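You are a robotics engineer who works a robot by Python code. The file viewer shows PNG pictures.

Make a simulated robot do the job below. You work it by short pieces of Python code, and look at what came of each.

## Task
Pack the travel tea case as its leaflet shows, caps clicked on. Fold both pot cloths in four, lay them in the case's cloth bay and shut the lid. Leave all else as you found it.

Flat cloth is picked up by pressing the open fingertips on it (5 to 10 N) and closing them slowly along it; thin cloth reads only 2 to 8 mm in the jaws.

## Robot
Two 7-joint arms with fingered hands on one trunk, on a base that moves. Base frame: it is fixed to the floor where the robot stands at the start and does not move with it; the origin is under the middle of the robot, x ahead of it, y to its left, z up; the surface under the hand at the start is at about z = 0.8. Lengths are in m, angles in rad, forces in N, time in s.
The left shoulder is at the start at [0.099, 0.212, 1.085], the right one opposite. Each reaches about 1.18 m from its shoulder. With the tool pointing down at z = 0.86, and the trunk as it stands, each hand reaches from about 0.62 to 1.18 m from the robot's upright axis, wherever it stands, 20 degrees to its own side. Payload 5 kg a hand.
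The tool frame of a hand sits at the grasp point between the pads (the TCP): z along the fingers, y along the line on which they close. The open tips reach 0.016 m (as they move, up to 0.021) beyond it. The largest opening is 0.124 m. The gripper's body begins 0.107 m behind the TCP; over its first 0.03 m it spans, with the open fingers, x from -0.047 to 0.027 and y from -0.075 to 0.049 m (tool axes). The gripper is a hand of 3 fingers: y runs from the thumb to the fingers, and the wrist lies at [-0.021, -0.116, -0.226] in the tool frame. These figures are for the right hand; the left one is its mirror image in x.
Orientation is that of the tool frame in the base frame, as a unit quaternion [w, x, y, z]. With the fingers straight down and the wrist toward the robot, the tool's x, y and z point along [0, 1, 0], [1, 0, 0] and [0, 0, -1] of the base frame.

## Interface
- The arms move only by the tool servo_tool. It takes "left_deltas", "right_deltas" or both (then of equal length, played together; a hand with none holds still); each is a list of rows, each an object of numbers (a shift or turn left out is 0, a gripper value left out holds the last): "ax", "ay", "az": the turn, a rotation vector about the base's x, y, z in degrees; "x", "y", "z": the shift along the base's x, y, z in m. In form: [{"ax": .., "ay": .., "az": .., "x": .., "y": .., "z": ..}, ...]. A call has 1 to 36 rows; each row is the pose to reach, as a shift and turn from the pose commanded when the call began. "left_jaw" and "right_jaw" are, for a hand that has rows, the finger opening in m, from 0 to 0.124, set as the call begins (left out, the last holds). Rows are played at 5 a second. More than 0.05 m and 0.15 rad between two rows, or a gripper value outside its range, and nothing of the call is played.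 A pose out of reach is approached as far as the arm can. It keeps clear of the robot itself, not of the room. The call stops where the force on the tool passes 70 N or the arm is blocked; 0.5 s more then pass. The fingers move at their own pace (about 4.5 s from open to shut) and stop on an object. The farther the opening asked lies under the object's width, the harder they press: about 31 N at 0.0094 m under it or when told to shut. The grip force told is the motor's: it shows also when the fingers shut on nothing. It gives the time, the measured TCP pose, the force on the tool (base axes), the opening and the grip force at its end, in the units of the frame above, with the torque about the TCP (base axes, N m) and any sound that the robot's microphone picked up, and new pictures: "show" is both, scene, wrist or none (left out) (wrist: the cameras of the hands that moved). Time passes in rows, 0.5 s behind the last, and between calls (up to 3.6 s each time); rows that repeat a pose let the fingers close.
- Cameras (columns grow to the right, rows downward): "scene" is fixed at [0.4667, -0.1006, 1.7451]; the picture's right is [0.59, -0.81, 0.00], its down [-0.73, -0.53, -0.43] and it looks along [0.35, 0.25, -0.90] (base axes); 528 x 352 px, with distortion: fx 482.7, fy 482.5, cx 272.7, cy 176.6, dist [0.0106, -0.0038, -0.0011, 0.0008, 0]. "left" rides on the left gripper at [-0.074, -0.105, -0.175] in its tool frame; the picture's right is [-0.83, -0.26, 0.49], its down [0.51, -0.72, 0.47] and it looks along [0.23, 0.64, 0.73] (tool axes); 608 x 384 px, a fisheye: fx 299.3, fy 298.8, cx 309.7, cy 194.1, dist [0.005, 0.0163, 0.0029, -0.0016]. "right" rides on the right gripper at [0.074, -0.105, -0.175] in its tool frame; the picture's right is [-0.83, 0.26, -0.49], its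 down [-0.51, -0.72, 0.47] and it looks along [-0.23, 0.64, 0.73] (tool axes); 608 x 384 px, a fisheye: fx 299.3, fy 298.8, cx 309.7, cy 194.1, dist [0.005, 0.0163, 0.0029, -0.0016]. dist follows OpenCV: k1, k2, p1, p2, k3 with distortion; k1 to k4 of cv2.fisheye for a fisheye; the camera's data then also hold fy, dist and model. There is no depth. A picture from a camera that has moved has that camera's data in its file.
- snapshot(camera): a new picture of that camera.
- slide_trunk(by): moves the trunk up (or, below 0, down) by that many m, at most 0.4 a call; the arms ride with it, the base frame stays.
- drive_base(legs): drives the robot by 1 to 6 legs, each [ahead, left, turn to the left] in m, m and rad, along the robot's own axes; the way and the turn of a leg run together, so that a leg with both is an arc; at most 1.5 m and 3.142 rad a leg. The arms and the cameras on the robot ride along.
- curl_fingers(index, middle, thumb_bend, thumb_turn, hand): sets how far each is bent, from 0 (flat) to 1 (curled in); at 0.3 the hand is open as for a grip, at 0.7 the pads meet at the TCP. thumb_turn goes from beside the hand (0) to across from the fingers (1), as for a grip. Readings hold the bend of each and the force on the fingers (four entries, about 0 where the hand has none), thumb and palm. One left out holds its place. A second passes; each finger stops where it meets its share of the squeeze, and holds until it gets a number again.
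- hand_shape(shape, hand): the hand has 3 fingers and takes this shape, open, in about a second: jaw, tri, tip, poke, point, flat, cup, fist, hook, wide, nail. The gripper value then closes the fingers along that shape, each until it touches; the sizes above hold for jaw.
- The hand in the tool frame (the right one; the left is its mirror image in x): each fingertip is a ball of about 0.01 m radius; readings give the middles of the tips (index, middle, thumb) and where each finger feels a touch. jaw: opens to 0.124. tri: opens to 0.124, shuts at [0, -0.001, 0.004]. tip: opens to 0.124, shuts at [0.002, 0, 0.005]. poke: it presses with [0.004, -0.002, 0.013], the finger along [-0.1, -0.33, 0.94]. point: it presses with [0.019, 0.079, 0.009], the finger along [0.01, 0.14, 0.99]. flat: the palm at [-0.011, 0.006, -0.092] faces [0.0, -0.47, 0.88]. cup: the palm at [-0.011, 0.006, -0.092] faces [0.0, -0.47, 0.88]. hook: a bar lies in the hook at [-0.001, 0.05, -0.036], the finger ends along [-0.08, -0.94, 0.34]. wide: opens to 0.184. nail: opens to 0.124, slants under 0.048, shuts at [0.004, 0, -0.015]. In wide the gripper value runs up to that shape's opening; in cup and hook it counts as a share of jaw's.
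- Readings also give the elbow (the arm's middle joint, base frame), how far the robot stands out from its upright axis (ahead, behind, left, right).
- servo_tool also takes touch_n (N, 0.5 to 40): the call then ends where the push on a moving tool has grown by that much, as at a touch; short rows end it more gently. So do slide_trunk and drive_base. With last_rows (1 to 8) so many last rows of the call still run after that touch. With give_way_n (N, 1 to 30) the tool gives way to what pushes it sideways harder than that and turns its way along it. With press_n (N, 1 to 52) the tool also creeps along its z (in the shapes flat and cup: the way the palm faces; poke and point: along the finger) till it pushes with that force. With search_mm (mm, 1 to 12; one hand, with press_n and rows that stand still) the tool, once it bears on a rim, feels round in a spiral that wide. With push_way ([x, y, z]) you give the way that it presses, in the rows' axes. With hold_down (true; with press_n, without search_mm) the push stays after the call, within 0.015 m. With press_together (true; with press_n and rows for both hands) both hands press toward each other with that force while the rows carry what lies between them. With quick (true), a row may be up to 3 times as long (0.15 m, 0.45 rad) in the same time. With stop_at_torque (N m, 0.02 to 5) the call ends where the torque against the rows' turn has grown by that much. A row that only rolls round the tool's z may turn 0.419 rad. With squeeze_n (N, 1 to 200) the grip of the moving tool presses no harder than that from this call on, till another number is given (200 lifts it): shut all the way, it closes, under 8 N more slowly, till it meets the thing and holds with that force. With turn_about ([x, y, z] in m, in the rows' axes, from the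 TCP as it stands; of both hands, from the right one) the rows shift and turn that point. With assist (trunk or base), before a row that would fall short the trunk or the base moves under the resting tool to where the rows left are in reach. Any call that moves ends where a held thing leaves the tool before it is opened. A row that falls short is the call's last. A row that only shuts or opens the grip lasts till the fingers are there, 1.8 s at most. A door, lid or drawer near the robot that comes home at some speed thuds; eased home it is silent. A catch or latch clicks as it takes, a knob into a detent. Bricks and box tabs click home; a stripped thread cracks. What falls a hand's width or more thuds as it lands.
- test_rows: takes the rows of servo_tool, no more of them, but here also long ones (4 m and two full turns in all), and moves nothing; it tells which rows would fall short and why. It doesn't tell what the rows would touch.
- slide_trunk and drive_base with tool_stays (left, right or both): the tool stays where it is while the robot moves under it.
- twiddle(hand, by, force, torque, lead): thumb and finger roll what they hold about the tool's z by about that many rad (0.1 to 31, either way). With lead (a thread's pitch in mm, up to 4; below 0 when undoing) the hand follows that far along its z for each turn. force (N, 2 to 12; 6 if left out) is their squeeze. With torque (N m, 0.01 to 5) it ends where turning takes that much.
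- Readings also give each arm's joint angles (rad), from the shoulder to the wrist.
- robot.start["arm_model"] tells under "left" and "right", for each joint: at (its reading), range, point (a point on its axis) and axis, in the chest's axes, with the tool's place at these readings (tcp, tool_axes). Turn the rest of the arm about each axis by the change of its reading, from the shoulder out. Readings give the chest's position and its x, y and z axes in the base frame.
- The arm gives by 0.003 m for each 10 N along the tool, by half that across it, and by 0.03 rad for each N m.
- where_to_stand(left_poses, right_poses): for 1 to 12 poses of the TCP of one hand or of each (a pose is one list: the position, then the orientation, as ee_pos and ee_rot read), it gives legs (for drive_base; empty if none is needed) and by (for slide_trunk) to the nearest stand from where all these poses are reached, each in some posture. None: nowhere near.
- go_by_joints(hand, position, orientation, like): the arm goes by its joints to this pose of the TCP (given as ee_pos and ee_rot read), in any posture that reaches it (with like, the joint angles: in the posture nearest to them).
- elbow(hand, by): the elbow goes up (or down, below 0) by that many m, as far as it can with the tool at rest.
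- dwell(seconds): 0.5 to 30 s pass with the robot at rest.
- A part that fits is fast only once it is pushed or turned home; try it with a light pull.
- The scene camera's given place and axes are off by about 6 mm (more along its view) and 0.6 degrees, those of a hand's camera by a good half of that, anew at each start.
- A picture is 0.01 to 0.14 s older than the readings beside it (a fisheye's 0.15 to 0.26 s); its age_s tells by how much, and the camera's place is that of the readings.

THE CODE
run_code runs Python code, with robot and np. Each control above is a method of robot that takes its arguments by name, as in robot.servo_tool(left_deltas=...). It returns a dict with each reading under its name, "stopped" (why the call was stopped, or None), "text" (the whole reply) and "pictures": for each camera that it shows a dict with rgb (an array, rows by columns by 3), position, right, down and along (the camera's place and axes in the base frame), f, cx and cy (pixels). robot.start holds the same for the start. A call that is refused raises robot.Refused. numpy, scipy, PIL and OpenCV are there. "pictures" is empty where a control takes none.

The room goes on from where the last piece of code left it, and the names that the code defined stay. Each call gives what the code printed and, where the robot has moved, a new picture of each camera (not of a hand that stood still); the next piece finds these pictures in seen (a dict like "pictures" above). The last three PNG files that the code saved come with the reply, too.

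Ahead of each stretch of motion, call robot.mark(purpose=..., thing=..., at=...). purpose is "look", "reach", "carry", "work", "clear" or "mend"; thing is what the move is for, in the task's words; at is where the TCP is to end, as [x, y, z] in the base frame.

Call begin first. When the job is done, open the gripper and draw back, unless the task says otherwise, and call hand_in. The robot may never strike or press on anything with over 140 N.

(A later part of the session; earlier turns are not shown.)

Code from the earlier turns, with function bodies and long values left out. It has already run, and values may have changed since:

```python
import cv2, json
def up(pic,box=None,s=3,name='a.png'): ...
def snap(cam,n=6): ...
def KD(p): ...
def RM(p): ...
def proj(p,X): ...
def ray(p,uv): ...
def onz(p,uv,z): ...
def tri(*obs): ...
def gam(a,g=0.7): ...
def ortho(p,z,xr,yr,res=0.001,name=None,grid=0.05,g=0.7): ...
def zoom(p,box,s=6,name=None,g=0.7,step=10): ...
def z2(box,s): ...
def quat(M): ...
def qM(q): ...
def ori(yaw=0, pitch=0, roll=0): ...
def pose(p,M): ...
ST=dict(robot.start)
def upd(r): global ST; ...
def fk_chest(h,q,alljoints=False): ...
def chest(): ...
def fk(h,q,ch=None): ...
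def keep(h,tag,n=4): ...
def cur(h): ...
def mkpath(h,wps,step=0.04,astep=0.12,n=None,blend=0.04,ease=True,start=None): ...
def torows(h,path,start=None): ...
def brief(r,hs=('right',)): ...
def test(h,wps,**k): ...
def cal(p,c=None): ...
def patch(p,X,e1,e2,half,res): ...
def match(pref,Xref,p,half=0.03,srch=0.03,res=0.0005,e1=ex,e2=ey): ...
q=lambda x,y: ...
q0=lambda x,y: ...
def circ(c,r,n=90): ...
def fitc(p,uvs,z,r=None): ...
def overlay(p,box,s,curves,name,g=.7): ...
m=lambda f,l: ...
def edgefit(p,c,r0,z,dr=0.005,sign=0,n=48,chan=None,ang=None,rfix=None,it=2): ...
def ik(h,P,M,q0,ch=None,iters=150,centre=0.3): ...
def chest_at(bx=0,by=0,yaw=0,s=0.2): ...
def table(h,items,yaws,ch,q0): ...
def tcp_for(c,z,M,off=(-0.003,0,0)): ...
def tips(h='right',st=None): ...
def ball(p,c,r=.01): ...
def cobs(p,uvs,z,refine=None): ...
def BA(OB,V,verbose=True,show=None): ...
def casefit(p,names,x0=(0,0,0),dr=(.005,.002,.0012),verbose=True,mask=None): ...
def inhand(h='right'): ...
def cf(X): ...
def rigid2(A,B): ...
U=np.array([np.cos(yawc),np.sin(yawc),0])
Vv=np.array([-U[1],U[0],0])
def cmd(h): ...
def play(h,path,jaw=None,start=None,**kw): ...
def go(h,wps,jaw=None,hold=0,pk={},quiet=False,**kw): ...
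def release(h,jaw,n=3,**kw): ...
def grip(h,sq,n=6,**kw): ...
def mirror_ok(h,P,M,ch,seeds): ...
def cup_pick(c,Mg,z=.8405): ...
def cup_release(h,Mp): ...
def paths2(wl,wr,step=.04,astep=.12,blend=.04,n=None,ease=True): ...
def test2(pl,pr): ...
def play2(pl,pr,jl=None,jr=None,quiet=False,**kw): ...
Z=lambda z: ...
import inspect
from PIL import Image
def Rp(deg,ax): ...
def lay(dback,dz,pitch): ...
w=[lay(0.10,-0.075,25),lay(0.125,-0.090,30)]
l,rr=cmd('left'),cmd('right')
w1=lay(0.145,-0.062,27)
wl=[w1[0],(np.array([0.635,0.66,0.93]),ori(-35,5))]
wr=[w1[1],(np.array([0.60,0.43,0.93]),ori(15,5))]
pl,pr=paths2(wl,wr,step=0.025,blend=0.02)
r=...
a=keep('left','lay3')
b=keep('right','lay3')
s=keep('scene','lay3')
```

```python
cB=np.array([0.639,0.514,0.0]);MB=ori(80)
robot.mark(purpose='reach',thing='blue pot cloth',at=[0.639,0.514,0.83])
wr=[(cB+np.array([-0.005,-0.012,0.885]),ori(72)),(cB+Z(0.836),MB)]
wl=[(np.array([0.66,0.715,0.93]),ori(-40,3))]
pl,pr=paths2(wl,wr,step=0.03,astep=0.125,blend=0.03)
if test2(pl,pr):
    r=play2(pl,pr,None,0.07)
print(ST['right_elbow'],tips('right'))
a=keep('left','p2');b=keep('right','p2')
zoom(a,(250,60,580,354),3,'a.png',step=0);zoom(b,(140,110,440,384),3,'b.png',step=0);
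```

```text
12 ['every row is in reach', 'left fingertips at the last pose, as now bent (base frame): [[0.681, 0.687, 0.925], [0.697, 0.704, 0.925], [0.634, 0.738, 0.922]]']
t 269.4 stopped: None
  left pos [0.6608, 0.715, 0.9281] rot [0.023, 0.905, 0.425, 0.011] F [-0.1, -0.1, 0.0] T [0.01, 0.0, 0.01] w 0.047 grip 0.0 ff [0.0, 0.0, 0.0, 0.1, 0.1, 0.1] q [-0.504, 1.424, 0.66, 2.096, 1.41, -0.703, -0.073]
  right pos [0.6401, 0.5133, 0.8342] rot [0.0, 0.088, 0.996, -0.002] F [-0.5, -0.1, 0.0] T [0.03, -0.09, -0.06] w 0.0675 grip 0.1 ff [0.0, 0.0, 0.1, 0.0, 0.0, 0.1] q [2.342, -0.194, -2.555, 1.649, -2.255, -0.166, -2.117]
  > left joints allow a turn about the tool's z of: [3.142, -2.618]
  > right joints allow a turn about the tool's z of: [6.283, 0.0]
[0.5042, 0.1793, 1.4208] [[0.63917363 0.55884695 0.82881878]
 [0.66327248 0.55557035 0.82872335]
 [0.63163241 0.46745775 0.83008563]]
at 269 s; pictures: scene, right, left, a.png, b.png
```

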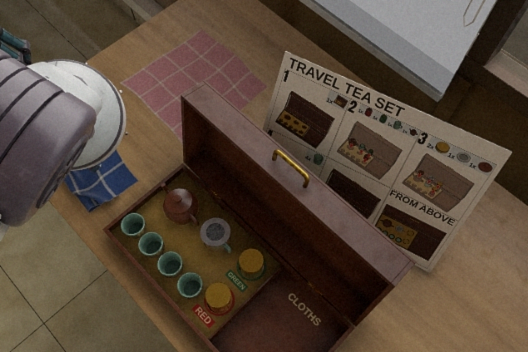

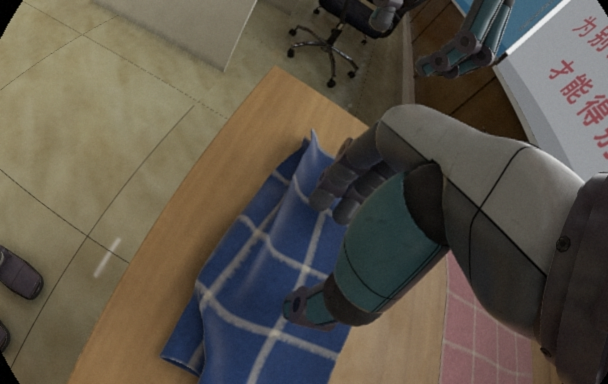

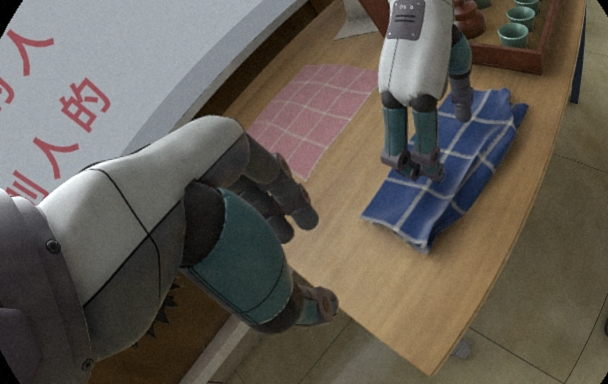

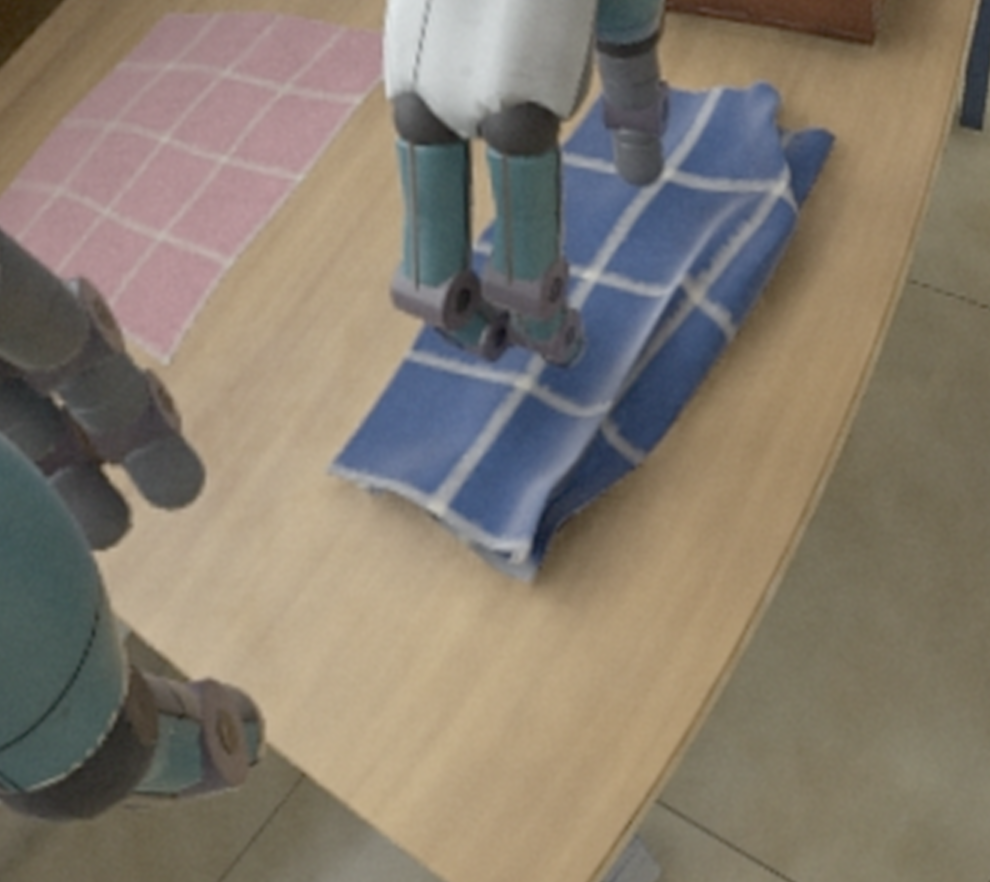

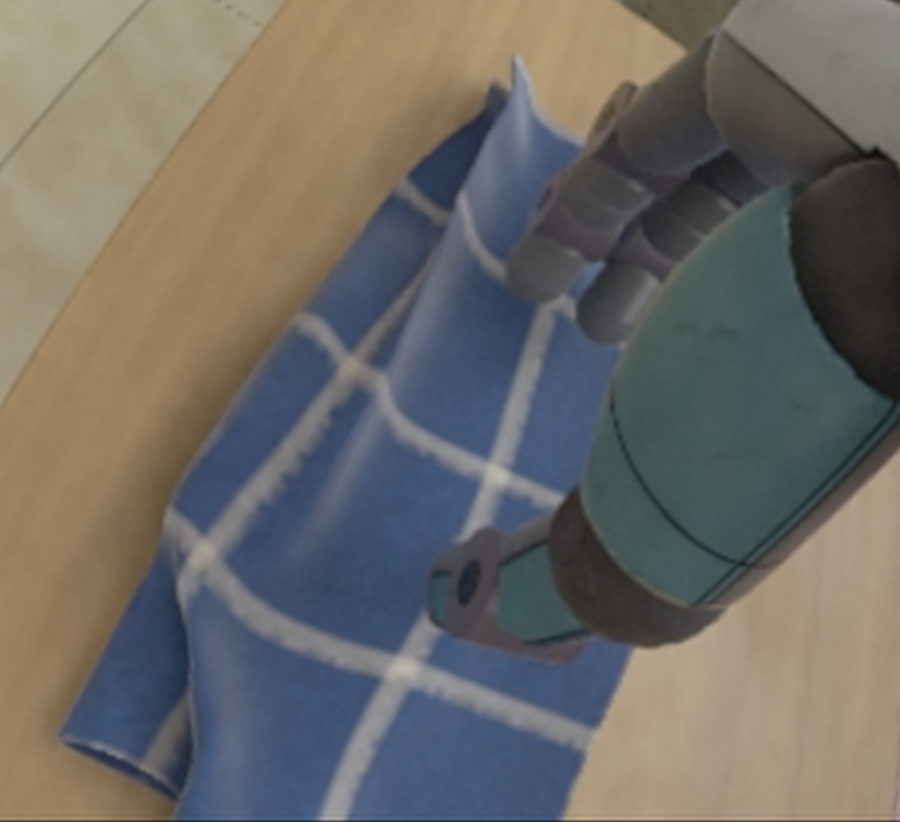

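```python
def orthot(p,z,xr,yr,res,name,pts):
    im=ortho(cal(p),z,xr,yr,res,None,0.05).copy()
    for q in pts:
        cv2.circle(im,(int((yr[1]-q[1])/res),int((xr[1]-q[0])/res)),int(0.005/res),(255,0,0),1)
    Image.fromarray(im).save(name)
orthot(b,0.806,(0.52,0.76),(0.36,0.68),0.0004,'b.png',list(tips('right'))+[cur('right')[0]])
orthot(a,0.800,(0.52,0.76),(0.36,0.68),0.0004,'a.png',list(tips('right'))+[cur('right')[0]])
```

```text
at 269 s; pictures: b.png, a.png
```

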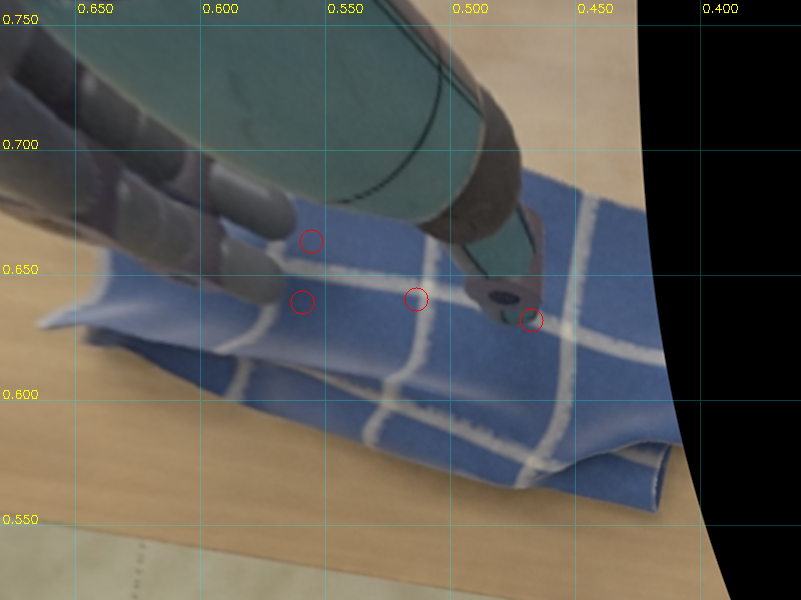

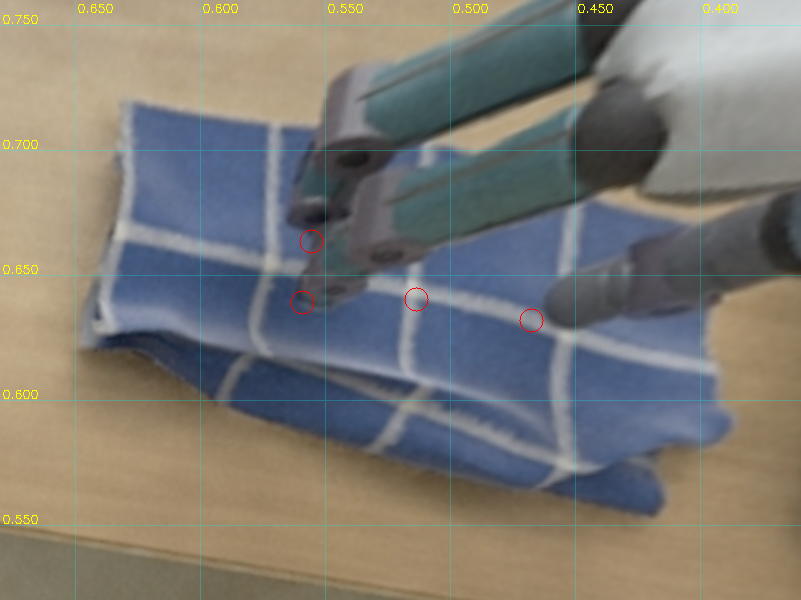

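```python
robot.mark(purpose='work',thing='blue pot cloth',at=[0.633,0.516,0.818])
go('right',[(np.array([0.633,0.516,0.827]),MB)],pk=dict(n=2),quiet=True)
r=play('right',[cmd('right')]*6,press_n=8);brief(r,('right',))
r=play('right',[cmd('right')]*10,0.02,press_n=8,squeeze_n=20);brief(r,('right',))
a=keep('left','p2');b=keep('right','p2')
zoom(a,(340,60,560,280),4,'a.png',step=0);zoom(b,(140,110,440,384),3,'b.png',step=0);
```

```text
t 272.0 stopped: None
  right pos [0.6344, 0.5159, 0.8167] rot [0.002, 0.089, 0.996, 0.002] F [-0.2, -0.4, 7.1] T [0.13, -0.05, 0.01] w 0.0688 grip 0.1 ff [0.0, 0.1, 0.0, 0.0, 1.0, 0.1] q [2.278, -0.166, -2.525, 1.641, -2.339, -0.117, -2.086]
  > left_mean force: [0.58, -0.05, -0.05]
  > right_mean force: [0.11, -0.09, 3.46]
  > right_touch: [-, -, [0.0058, -0.0523, 0.0164]]
  > right joints allow a turn about the tool's z of: [3.142, 0.0]
t 275.2 stopped: None
  right pos [0.6339, 0.5157, 0.8162] rot [0.001, 0.089, 0.996, -0.001] F [0.7, 0.0, 7.2] T [0.1, -0.03, -0.03] w 0.0106 grip 0.5 ff [0.0, 0.0, 0.1, 0.0, 1.9, 0.0] q [2.281, -0.173, -2.531, 1.641, -2.337, -0.119, -2.08]
  > left_mean force: [0.4, -0.17, -0.01]
  > right_mean force: [0.29, 0.43, 7.43]
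  > right_touch: [-, -, [0.0059, -0.019, 0.0157]]
  > right joints allow a turn about the tool's z of: [3.142, 0.0]
at 275 s; pictures: scene, right, a.png, b.png
```

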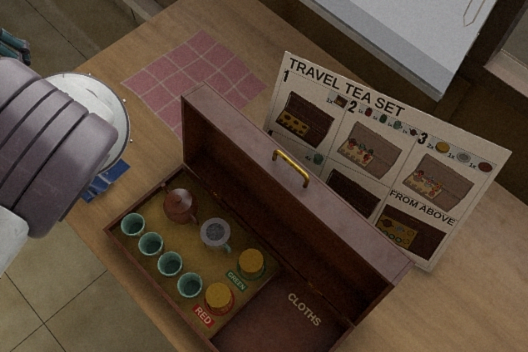

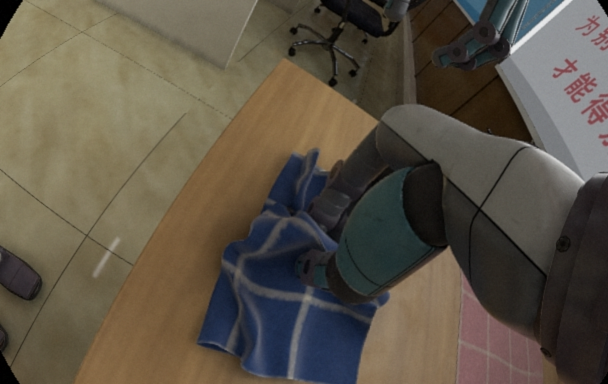

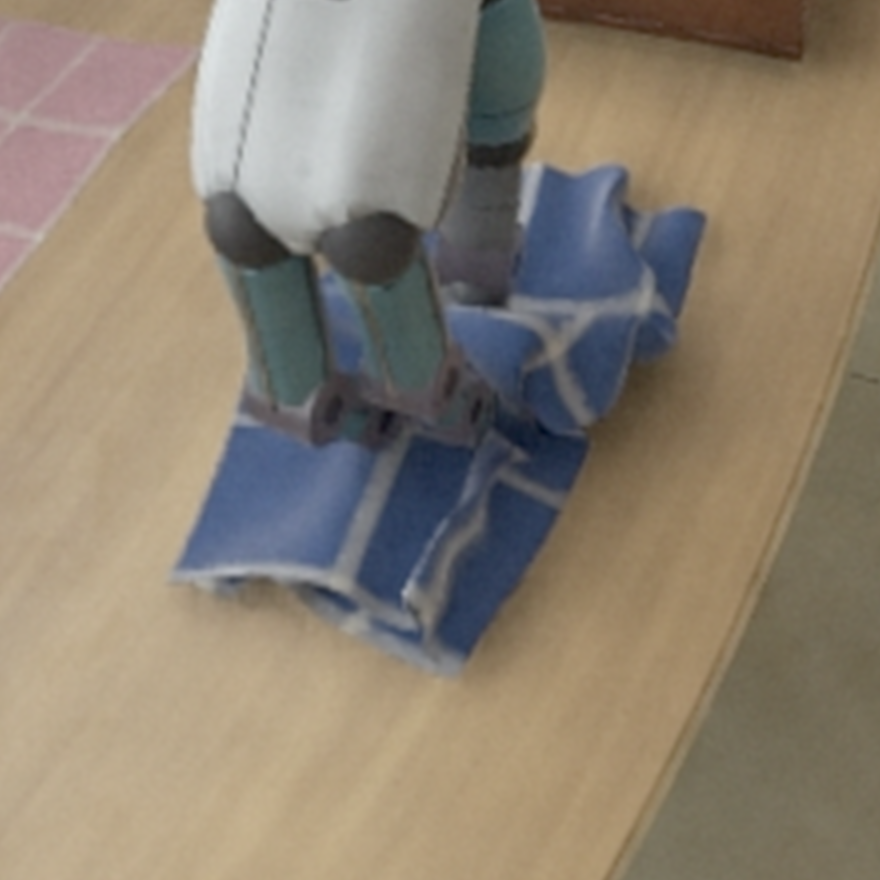

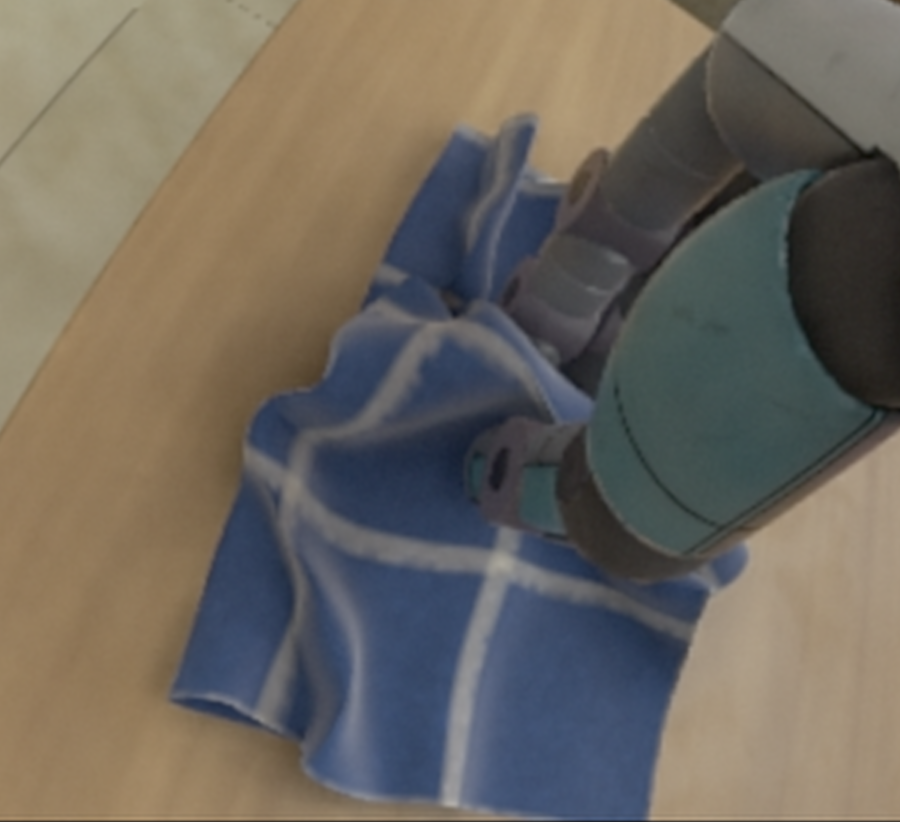

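```python
r=play('right',[cmd('right')]*6,0.0,press_n=6,squeeze_n=20);brief(r,('right',))
p0=cur('right')[0].copy()
robot.mark(purpose='carry',thing='blue pot cloth',at=[0.633,0.516,0.94])
r=go('right',[(p0+Z(0.125),MB)],pk=dict(step=0.014))
a=keep('left','p2');b=keep('right','p2')
zoom(a,(320,0,560,260),4,'a.png',step=0);zoom(b,(140,110,440,384),3,'b.png',step=0);
```

```text
t 277.1 stopped: None
  right pos [0.6333, 0.516, 0.8164] rot [0.0, 0.089, 0.996, -0.001] F [-0.8, 0.2, 8.0] T [0.07, 0.08, 0.0] w 0.0016 grip 20.3 ff [1.0, 0.1, 0.0, 0.0, 1.1, 0.0] q [2.281, -0.175, -2.532, 1.639, -2.337, -0.122, -2.077]
  > left_mean force: [0.4, -0.21, -0.05]
  > right_mean force: [-0.2, -0.44, 6.49]
  > right_touch: [[0.0135, 0.007, 0.0161], -, [0.004, -0.0172, 0.0159]]
  > right joints allow a turn about the tool's z of: [3.142, 0.0]
t 279.7 stopped: None
  right pos [0.6342, 0.5146, 0.9387] rot [0.001, 0.085, 0.996, 0.0] F [0.1, 0.0, -0.5] T [0.06, 0.0, -0.01] w 0.001 grip 19.4 ff [0.1, 0.0, 0.0, 0.0, 0.0, 0.1] q [2.501, -0.117, -2.45, 1.747, -2.801, -0.188, -1.527]
  > right joints allow a turn about the tool's z of: [6.283, -0.873]
at 280 s; pictures: scene, right, a.png, b.png
```

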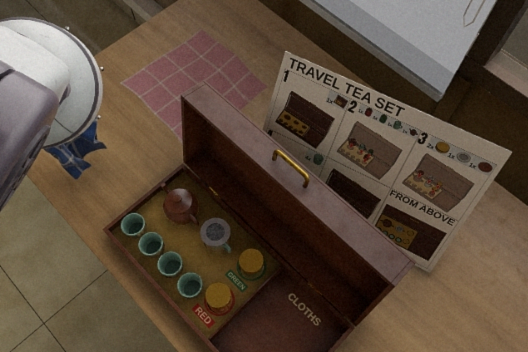

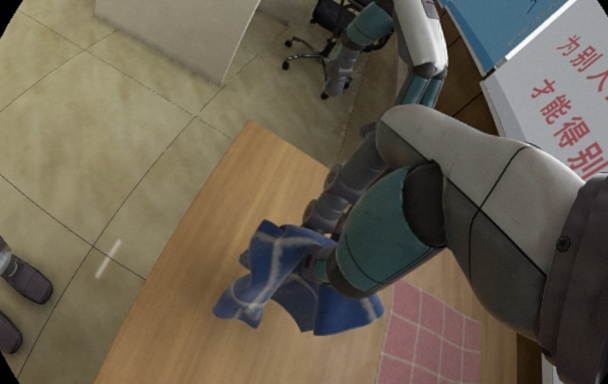

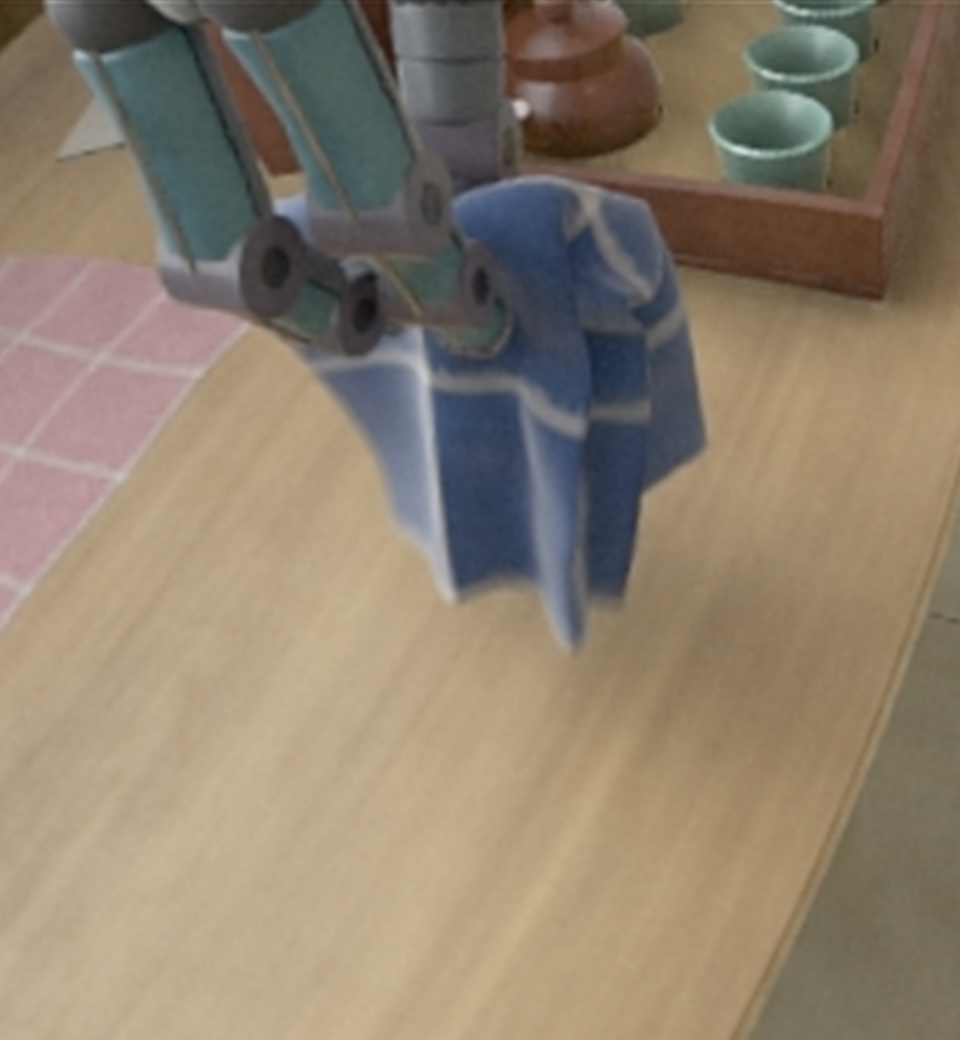

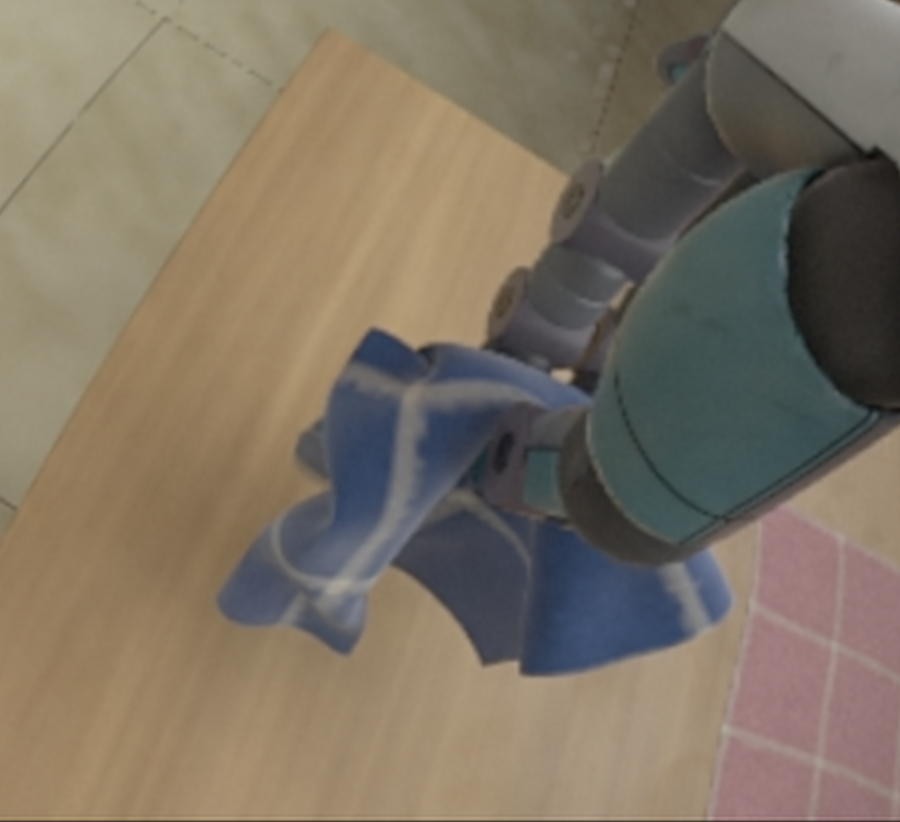

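```python
O2=np.array([0.659,0.064,0.]);U3=np.array([U[0],U[1],0.]);V3=np.array([Vv[0],Vv[1],0.])
def cs(u,v,z): return O2+u*U3+v*V3+Z(z)
print(U3,V3,cs(0.012,-0.131,0.945))
robot.mark(purpose='carry',thing='blue pot cloth',at=list(cs(-0.085,-0.131,0.835)))
w=[(np.array([0.625,0.44,1.0]),ori(60)),(cs(-0.07,0.15,1.01),ori(22,3)),(cs(-0.045,-0.09,1.0),ori(-5,8)),(cs(0.010,-0.131,0.945),ori(-8.7,10))]
path=mkpath('right',w,step=0.03,astep=0.11,blend=0.06,start=cmd('right'))
w2=[(cs(0.0,-0.131,0.9),ori(-8.7,10)),(cs(-0.09,-0.131,0.835),ori(-8.7,20))]
t=robot.test_rows(right_deltas=torows('right',path+mkpath('right',w2,n=4,start=path[-1]),cmd('right')));print(len(path),t['text'][:400])
```

```text
[ 0.98858977 -0.15063288  0.        ] [0.15063288 0.98858977 0.        ] [ 0.65113017 -0.06731285  0.945     ]
24 every row is in reach
right fingertips at the last pose, as now bent (base frame): [[0.559, -0.045, 0.83], [0.554, -0.069, 0.831], [0.54, -0.051, 0.825]]
at 280 s; pictures: scene
```

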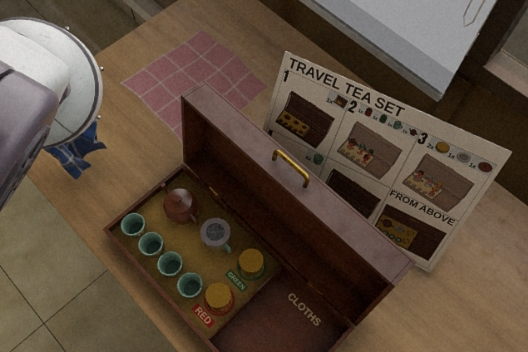

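```python
r=play('right',path);brief(r,('right',))
b=keep('right','bay');s=keep('scene','bay')
zoom(b,(140,110,440,384),3,'b.png',step=0);zoom(s,(180,192,400,352),4,'c.png',step=0);
```

```text
t 285.5 stopped: None
  right pos [0.6489, -0.0678, 0.9424] rot [0.066, 0.754, 0.652, 0.056] F [-0.2, -0.2, 0.2] T [0.02, -0.01, 0.01] w 0.001 grip 20.1 ff [0.0, 0.0, 0.1, 0.1, 0.0, 0.0] q [2.164, 1.194, -2.117, 2.098, -2.56, 0.812, -1.81]
  > right joints allow a turn about the tool's z of: [5.411, -0.524]
at 286 s; pictures: scene, right, b.png, c.png
```

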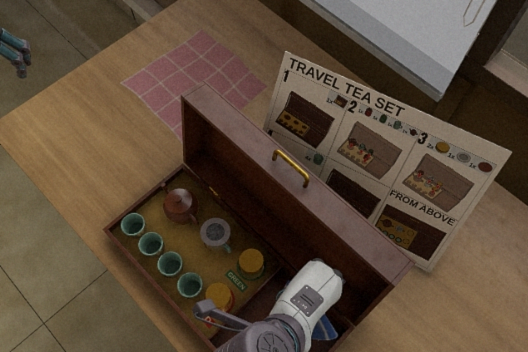

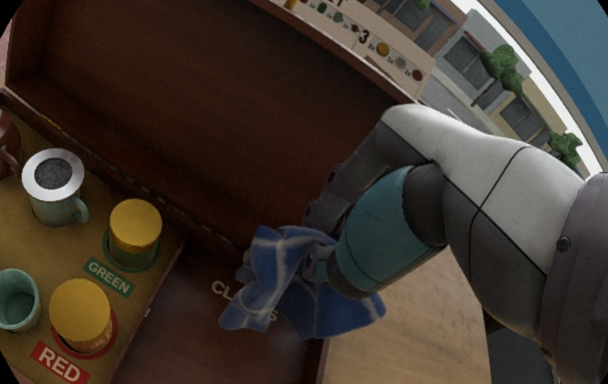

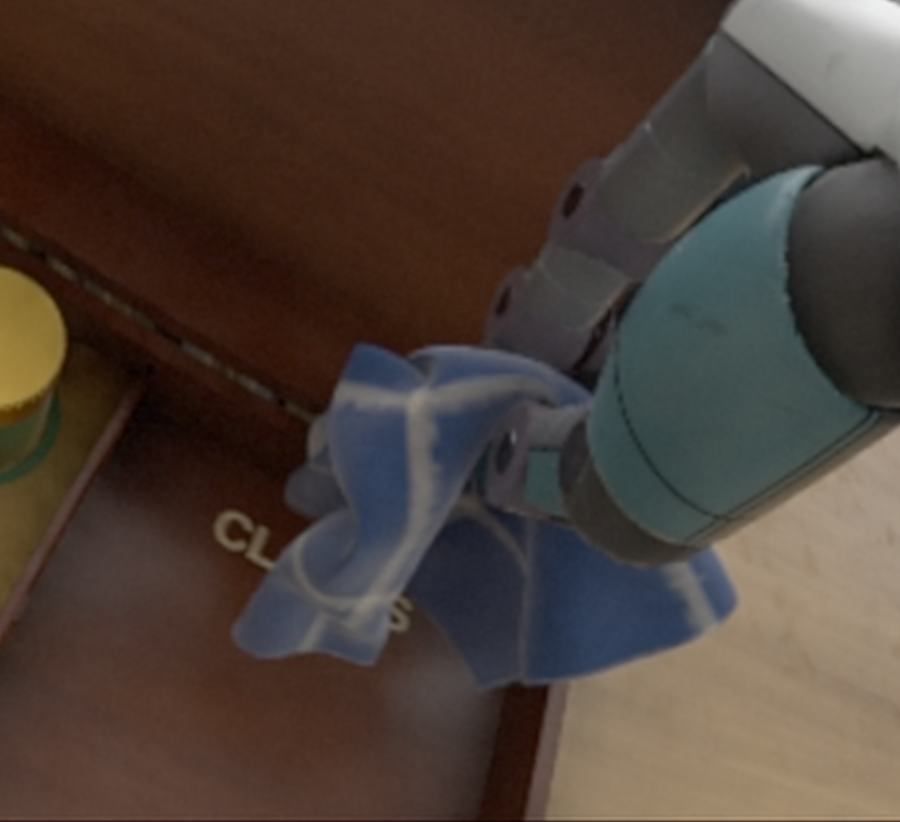

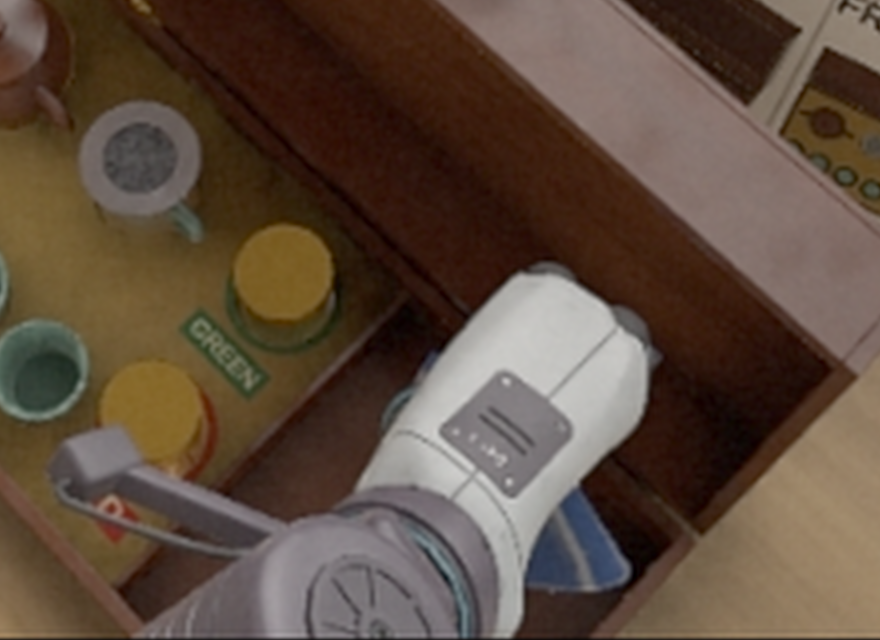

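```python
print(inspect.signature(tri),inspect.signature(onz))
def tocs(P): d=np.array(P)-O2;return np.round([d@U3,d@V3,P[2]],4)
def ray(p,uv):
    A=np.array(onz(p,uv,0.8)).ravel();c=np.array(p['position']);d=A-c;return c,d/np.linalg.norm(d)
def tri2(obs):
    A=np.zeros((3,3));bb=np.zeros(3)
    rs=[ray(p,uv) for p,uv in obs]
    for c,d in rs:
        M=np.eye(3)-np.outer(d,d);A+=M;bb+=M@c
    X=np.linalg.solve(A,bb);return X,[np.linalg.norm(np.cross(X-c,d)) for c,d in rs]
cb,cs_=cal(b),cal(s)
X,er=tri2([(cb,(385,311.7)),(cs_,(337.5,335.8))]);print(tocs(X),er)
for uv in [(299,338),(218,320),(262,330),(236,273)]:
    print(uv,[tocs(np.array(onz(cb,uv,z)).ravel()) for z in (0.84,0.86,0.88)])
print(tocs(cur('right')[0]))
```

```text
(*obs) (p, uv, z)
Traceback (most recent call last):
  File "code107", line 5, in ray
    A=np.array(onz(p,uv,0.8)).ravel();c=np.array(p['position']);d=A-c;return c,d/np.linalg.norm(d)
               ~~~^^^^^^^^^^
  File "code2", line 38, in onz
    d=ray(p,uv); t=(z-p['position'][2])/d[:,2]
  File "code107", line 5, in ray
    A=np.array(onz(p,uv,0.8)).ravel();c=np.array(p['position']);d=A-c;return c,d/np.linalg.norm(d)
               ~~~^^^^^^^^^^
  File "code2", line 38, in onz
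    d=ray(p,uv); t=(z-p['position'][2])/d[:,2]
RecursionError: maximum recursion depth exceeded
at 286 s; pictures: none, as the robot has not moved
```

```python
def ray(p,uv):
    uv=np.atleast_2d(np.array(uv,float));K,D=KD(p)
    xd=(uv[:,0]-K[0,2])/K[0,0];yd=(uv[:,1]-K[1,2])/K[1,1]
    if p['model']=='fisheye':
        td=np.hypot(xd,yd);th=td.copy()
        for _ in range(20): th=td/(1+D[0]*th**2+D[1]*th**4+D[2]*th**6+D[3]*th**8)
        s_=np.sin(th)/np.maximum(td,1e-12);C=np.c_[xd*s_,yd*s_,np.cos(th)]
    else:
        x,y=xd.copy(),yd.copy()
        for _ in range(20):
            r2=x*x+y*y;k=1+D[0]*r2+D[1]*r2**2+D[4]*r2**3
            x=(xd-2*D[2]*x*y-D[3]*(r2+2*x*x))/k;y=(yd-D[2]*(r2+2*y*y)-2*D[3]*x*y)/k
        C=np.c_[x,y,np.ones_like(x)];C/=np.linalg.norm(C,axis=1)[:,None]
    return C@RM(p)
print(proj(cb,onz(cb,(385,311.7),0.85)),proj(cs_,onz(cs_,(337,335),0.85)))
X,er=tri((cb,(385,311.7)),(cs_,(337.5,335.8)));print(tocs(X),er)
for uv in [(299,338),(218,320),(262,330),(236,273)]:
    print(uv,[tocs(onz(cb,uv,z)) for z in (0.84,0.86,0.88)])
print(tocs(cur('right')[0]))
```

```text
[[385.  311.7]] [[337. 335.]]
[-0.0052 -0.2065  0.9324] [[-0.6, -2.7], [-0.3, 1.4]]
(299, 338) [array([-0.0151, -0.1827,  0.84  ]), array([-0.024 , -0.1728,  0.86  ]), array([-0.0329, -0.1628,  0.88  ])]
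(218, 320) [array([-0.0327, -0.1023,  0.84  ]), array([-0.0402, -0.0987,  0.86  ]), array([-0.0478, -0.0951,  0.88  ])]
(262, 330) [array([-0.0229, -0.1438,  0.84  ]), array([-0.0313, -0.1369,  0.86  ]), array([-0.0396, -0.1301,  0.88  ])]
(236, 273) [array([ 0.0197, -0.1011,  0.84  ]), array([ 0.008 , -0.0976,  0.86  ]), array([-0.0036, -0.0941,  0.88  ])]
[ 0.0099 -0.1318  0.9424]
at 286 s; pictures: none, as the robot has not moved
```

```python
Mb=ori(-8.7,10)
w=[(cs(0.014,-0.115,0.925),Mb),(cs(0.014,-0.114,0.893),Mb),(cs(-0.045,-0.114,0.878),ori(-8.7,12))]
r=go('right',w,pk=dict(step=0.011,blend=0.012))
b=keep('right','bay');s=keep('scene','bay')
zoom(b,(140,110,440,384),3,'b.png',step=0);zoom(s,(180,192,400,352),4,'c.png',step=0);
```

```text
t 289.1 stopped: None
  right pos [0.5983, -0.0428, 0.8752] rot [0.08, 0.752, 0.651, 0.068] F [-0.1, -0.2, -0.3] T [0.03, -0.07, 0.01] w 0.001 grip 20.1 ff [0.0, 0.0, 0.1, 0.0, 0.1, 0.0] q [1.862, 1.244, -1.972, 2.187, -2.859, 0.866, -1.658]
  > right joints allow a turn about the tool's z of: [5.411, -0.698]
at 289 s; pictures: scene, right, b.png, c.png
```

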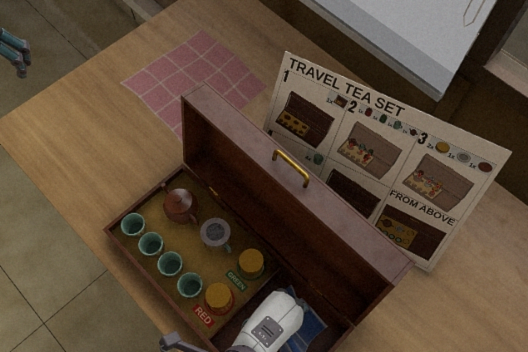

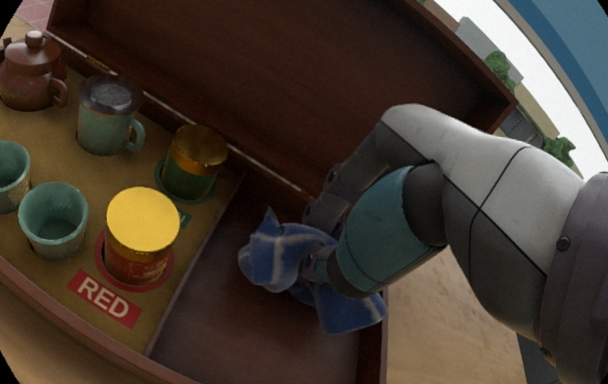

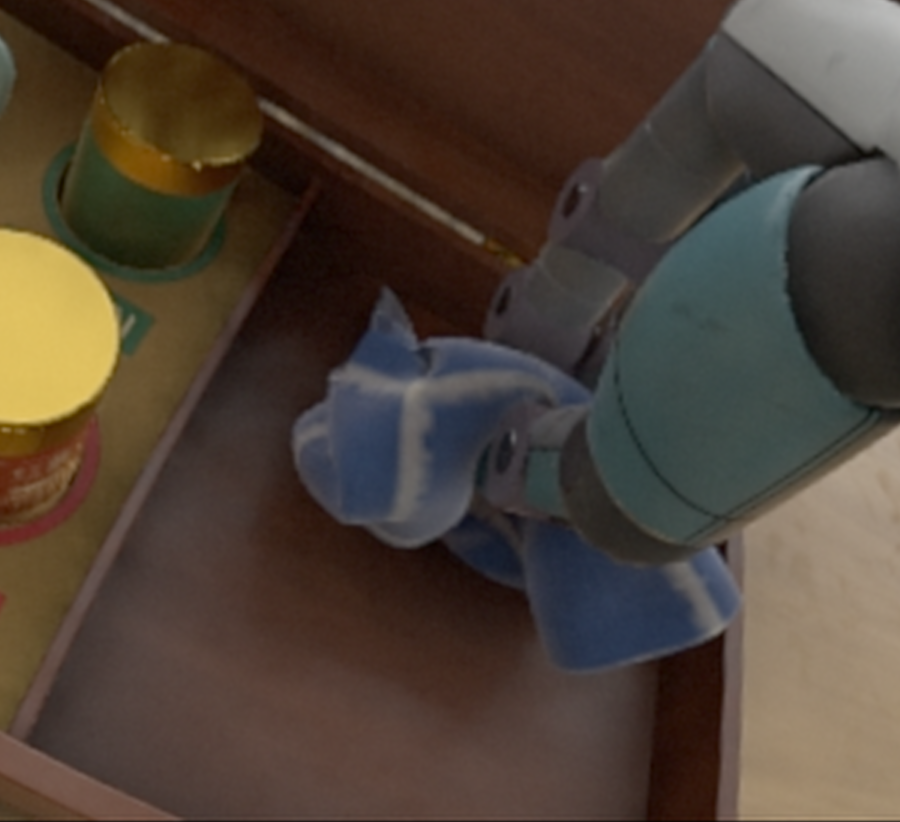

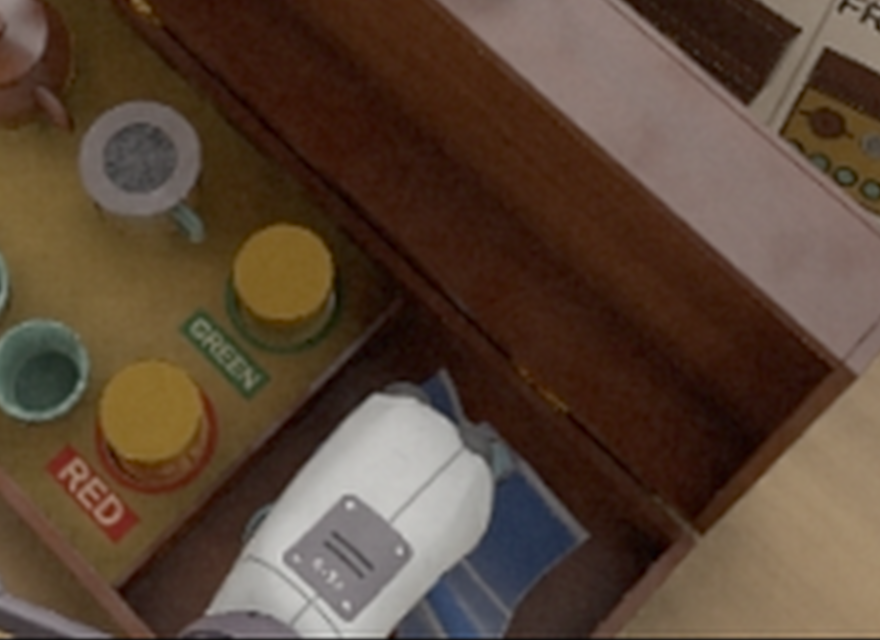

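```python
w=[(cs(-0.078,-0.114,0.862),ori(-8.7,17)),(cs(-0.100,-0.114,0.840),ori(-8.7,20))]
r=go('right',w,pk=dict(step=0.011,blend=0.012))
b=keep('right','bay');s=keep('scene','bay')
zoom(b,(140,110,440,384),3,'b.png',step=0);zoom(s,(180,192,400,352),4,'c.png',step=0);
```

```text
t 294.7 stopped: None
  right pos [0.5437, -0.0344, 0.8368] rot [0.132, 0.746, 0.643, 0.111] F [0.0, -0.1, 0.3] T [0.02, 0.0, 0.0] w 0.001 grip 19.7 ff [0.0, 0.0, 0.1, 0.0, 0.1, 0.1] q [0.171, 0.518, 0.028, 2.269, -2.861, 1.0, -2.845]
  > right joints allow a turn about the tool's z of: [0.0, -0.698]
at 295 s; pictures: scene, right, b.png, c.png
```

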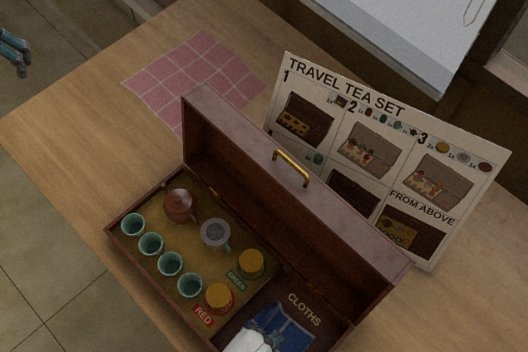

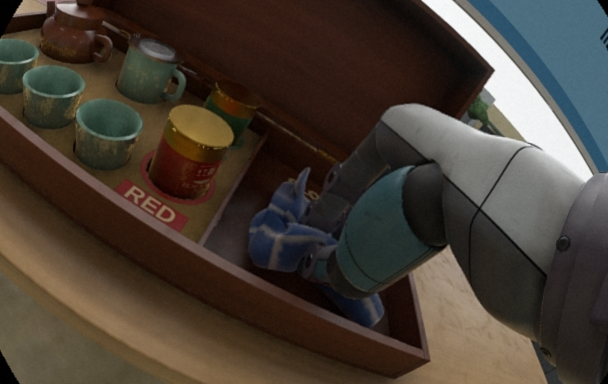

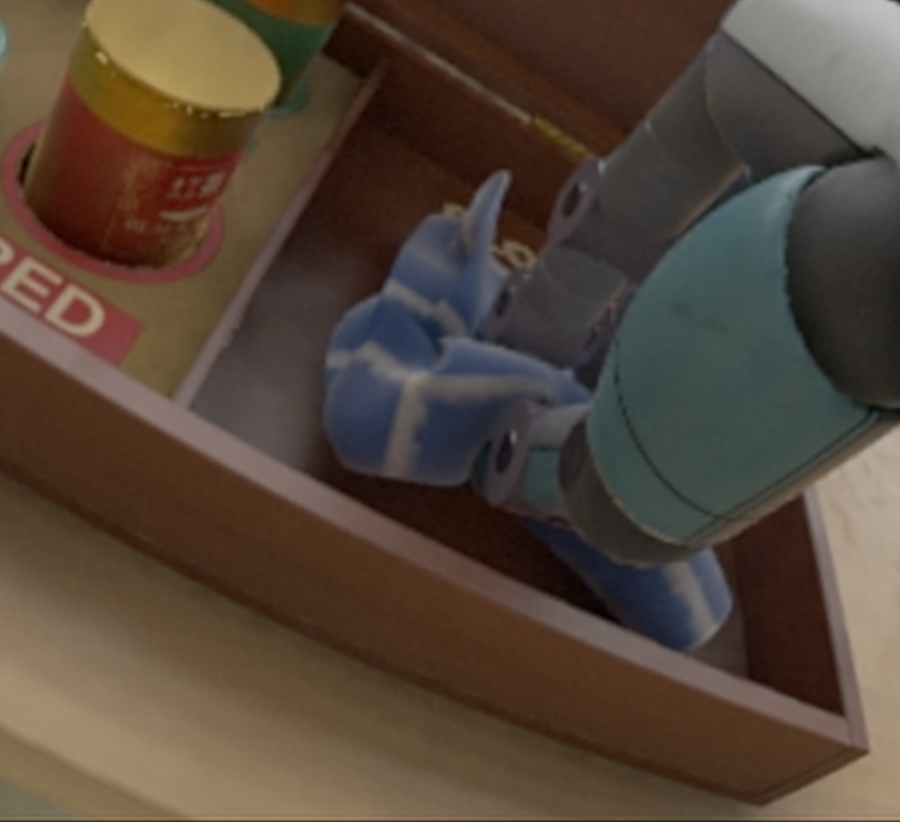

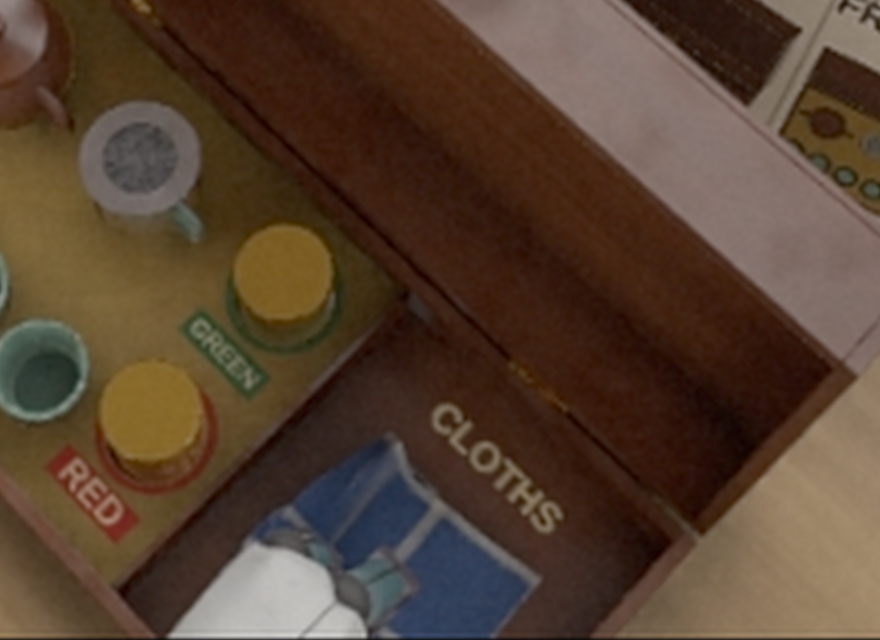

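```python
print(ST['right_elbow'])
robot.mark(purpose='clear',thing='blue pot cloth',at=list(cs(-0.10,-0.10,0.94)))
c0=cmd('right')
r=play('right',[(c0[0]+Z(.001),c0[1]),(c0[0]+Z(.002),c0[1]),(c0[0]+Z(.003),c0[1])],0.028);brief(r,('right',))
w=[(cs(-0.104,-0.114,0.875),ori(-8.7,18)),(cs(-0.10,-0.10,0.95),ori(-8.7,12))]
path=mkpath('right',w,step=0.025,start=cmd('right'))
t=robot.test_rows(right_deltas=torows('right',path,cmd('right')));print(t['text'][:300])
r=play('right',path);brief(r,('right',));print(ST['right_elbow'])
b=keep('right','bay2');s=keep('scene','bay2')
zoom(b,(140,110,440,384),3,'b.png',step=0);zoom(s,(180,192,400,352),4,'c.png',step=0);
```

```text
[-0.0629, -0.0612, 0.8712]
t 295.7 stopped: None
  right pos [0.5437, -0.0343, 0.8395] rot [0.132, 0.746, 0.643, 0.111] F [0.2, -0.4, -0.1] T [0.05, -0.01, 0.03] w 0.0246 grip 0.1 ff [0.0, 0.1, 0.0, 0.0, 0.0, 0.1] q [0.175, 0.52, 0.028, 2.274, -2.859, 1.007, -2.841]
  > right joints allow a turn about the tool's z of: [0.0, -0.698]
every row is in reach
right fingertips at the last pose, as now bent (base frame): [[0.571, -0.016, 0.947], [0.567, -0.039, 0.947], [0.522, -0.017, 0.938]]
t 297.4 stopped: None
  right pos [0.5457, -0.0203, 0.9471] rot [0.082, 0.754, 0.648, 0.066] F [-0.3, 0.0, -0.5] T [0.0, -0.11, -0.02] w 0.0243 grip 0.1 ff [0.0, 0.1, 0.0, 0.0, 0.1, 0.1] q [0.438, 0.784, -0.094, 2.389, -2.681, 1.37, -2.581]
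  > right joints allow a turn about the tool's z of: [0.175, -0.524]
[0.023, -0.178, 0.9431]
at 297 s; pictures: scene, right, b.png, c.png
```

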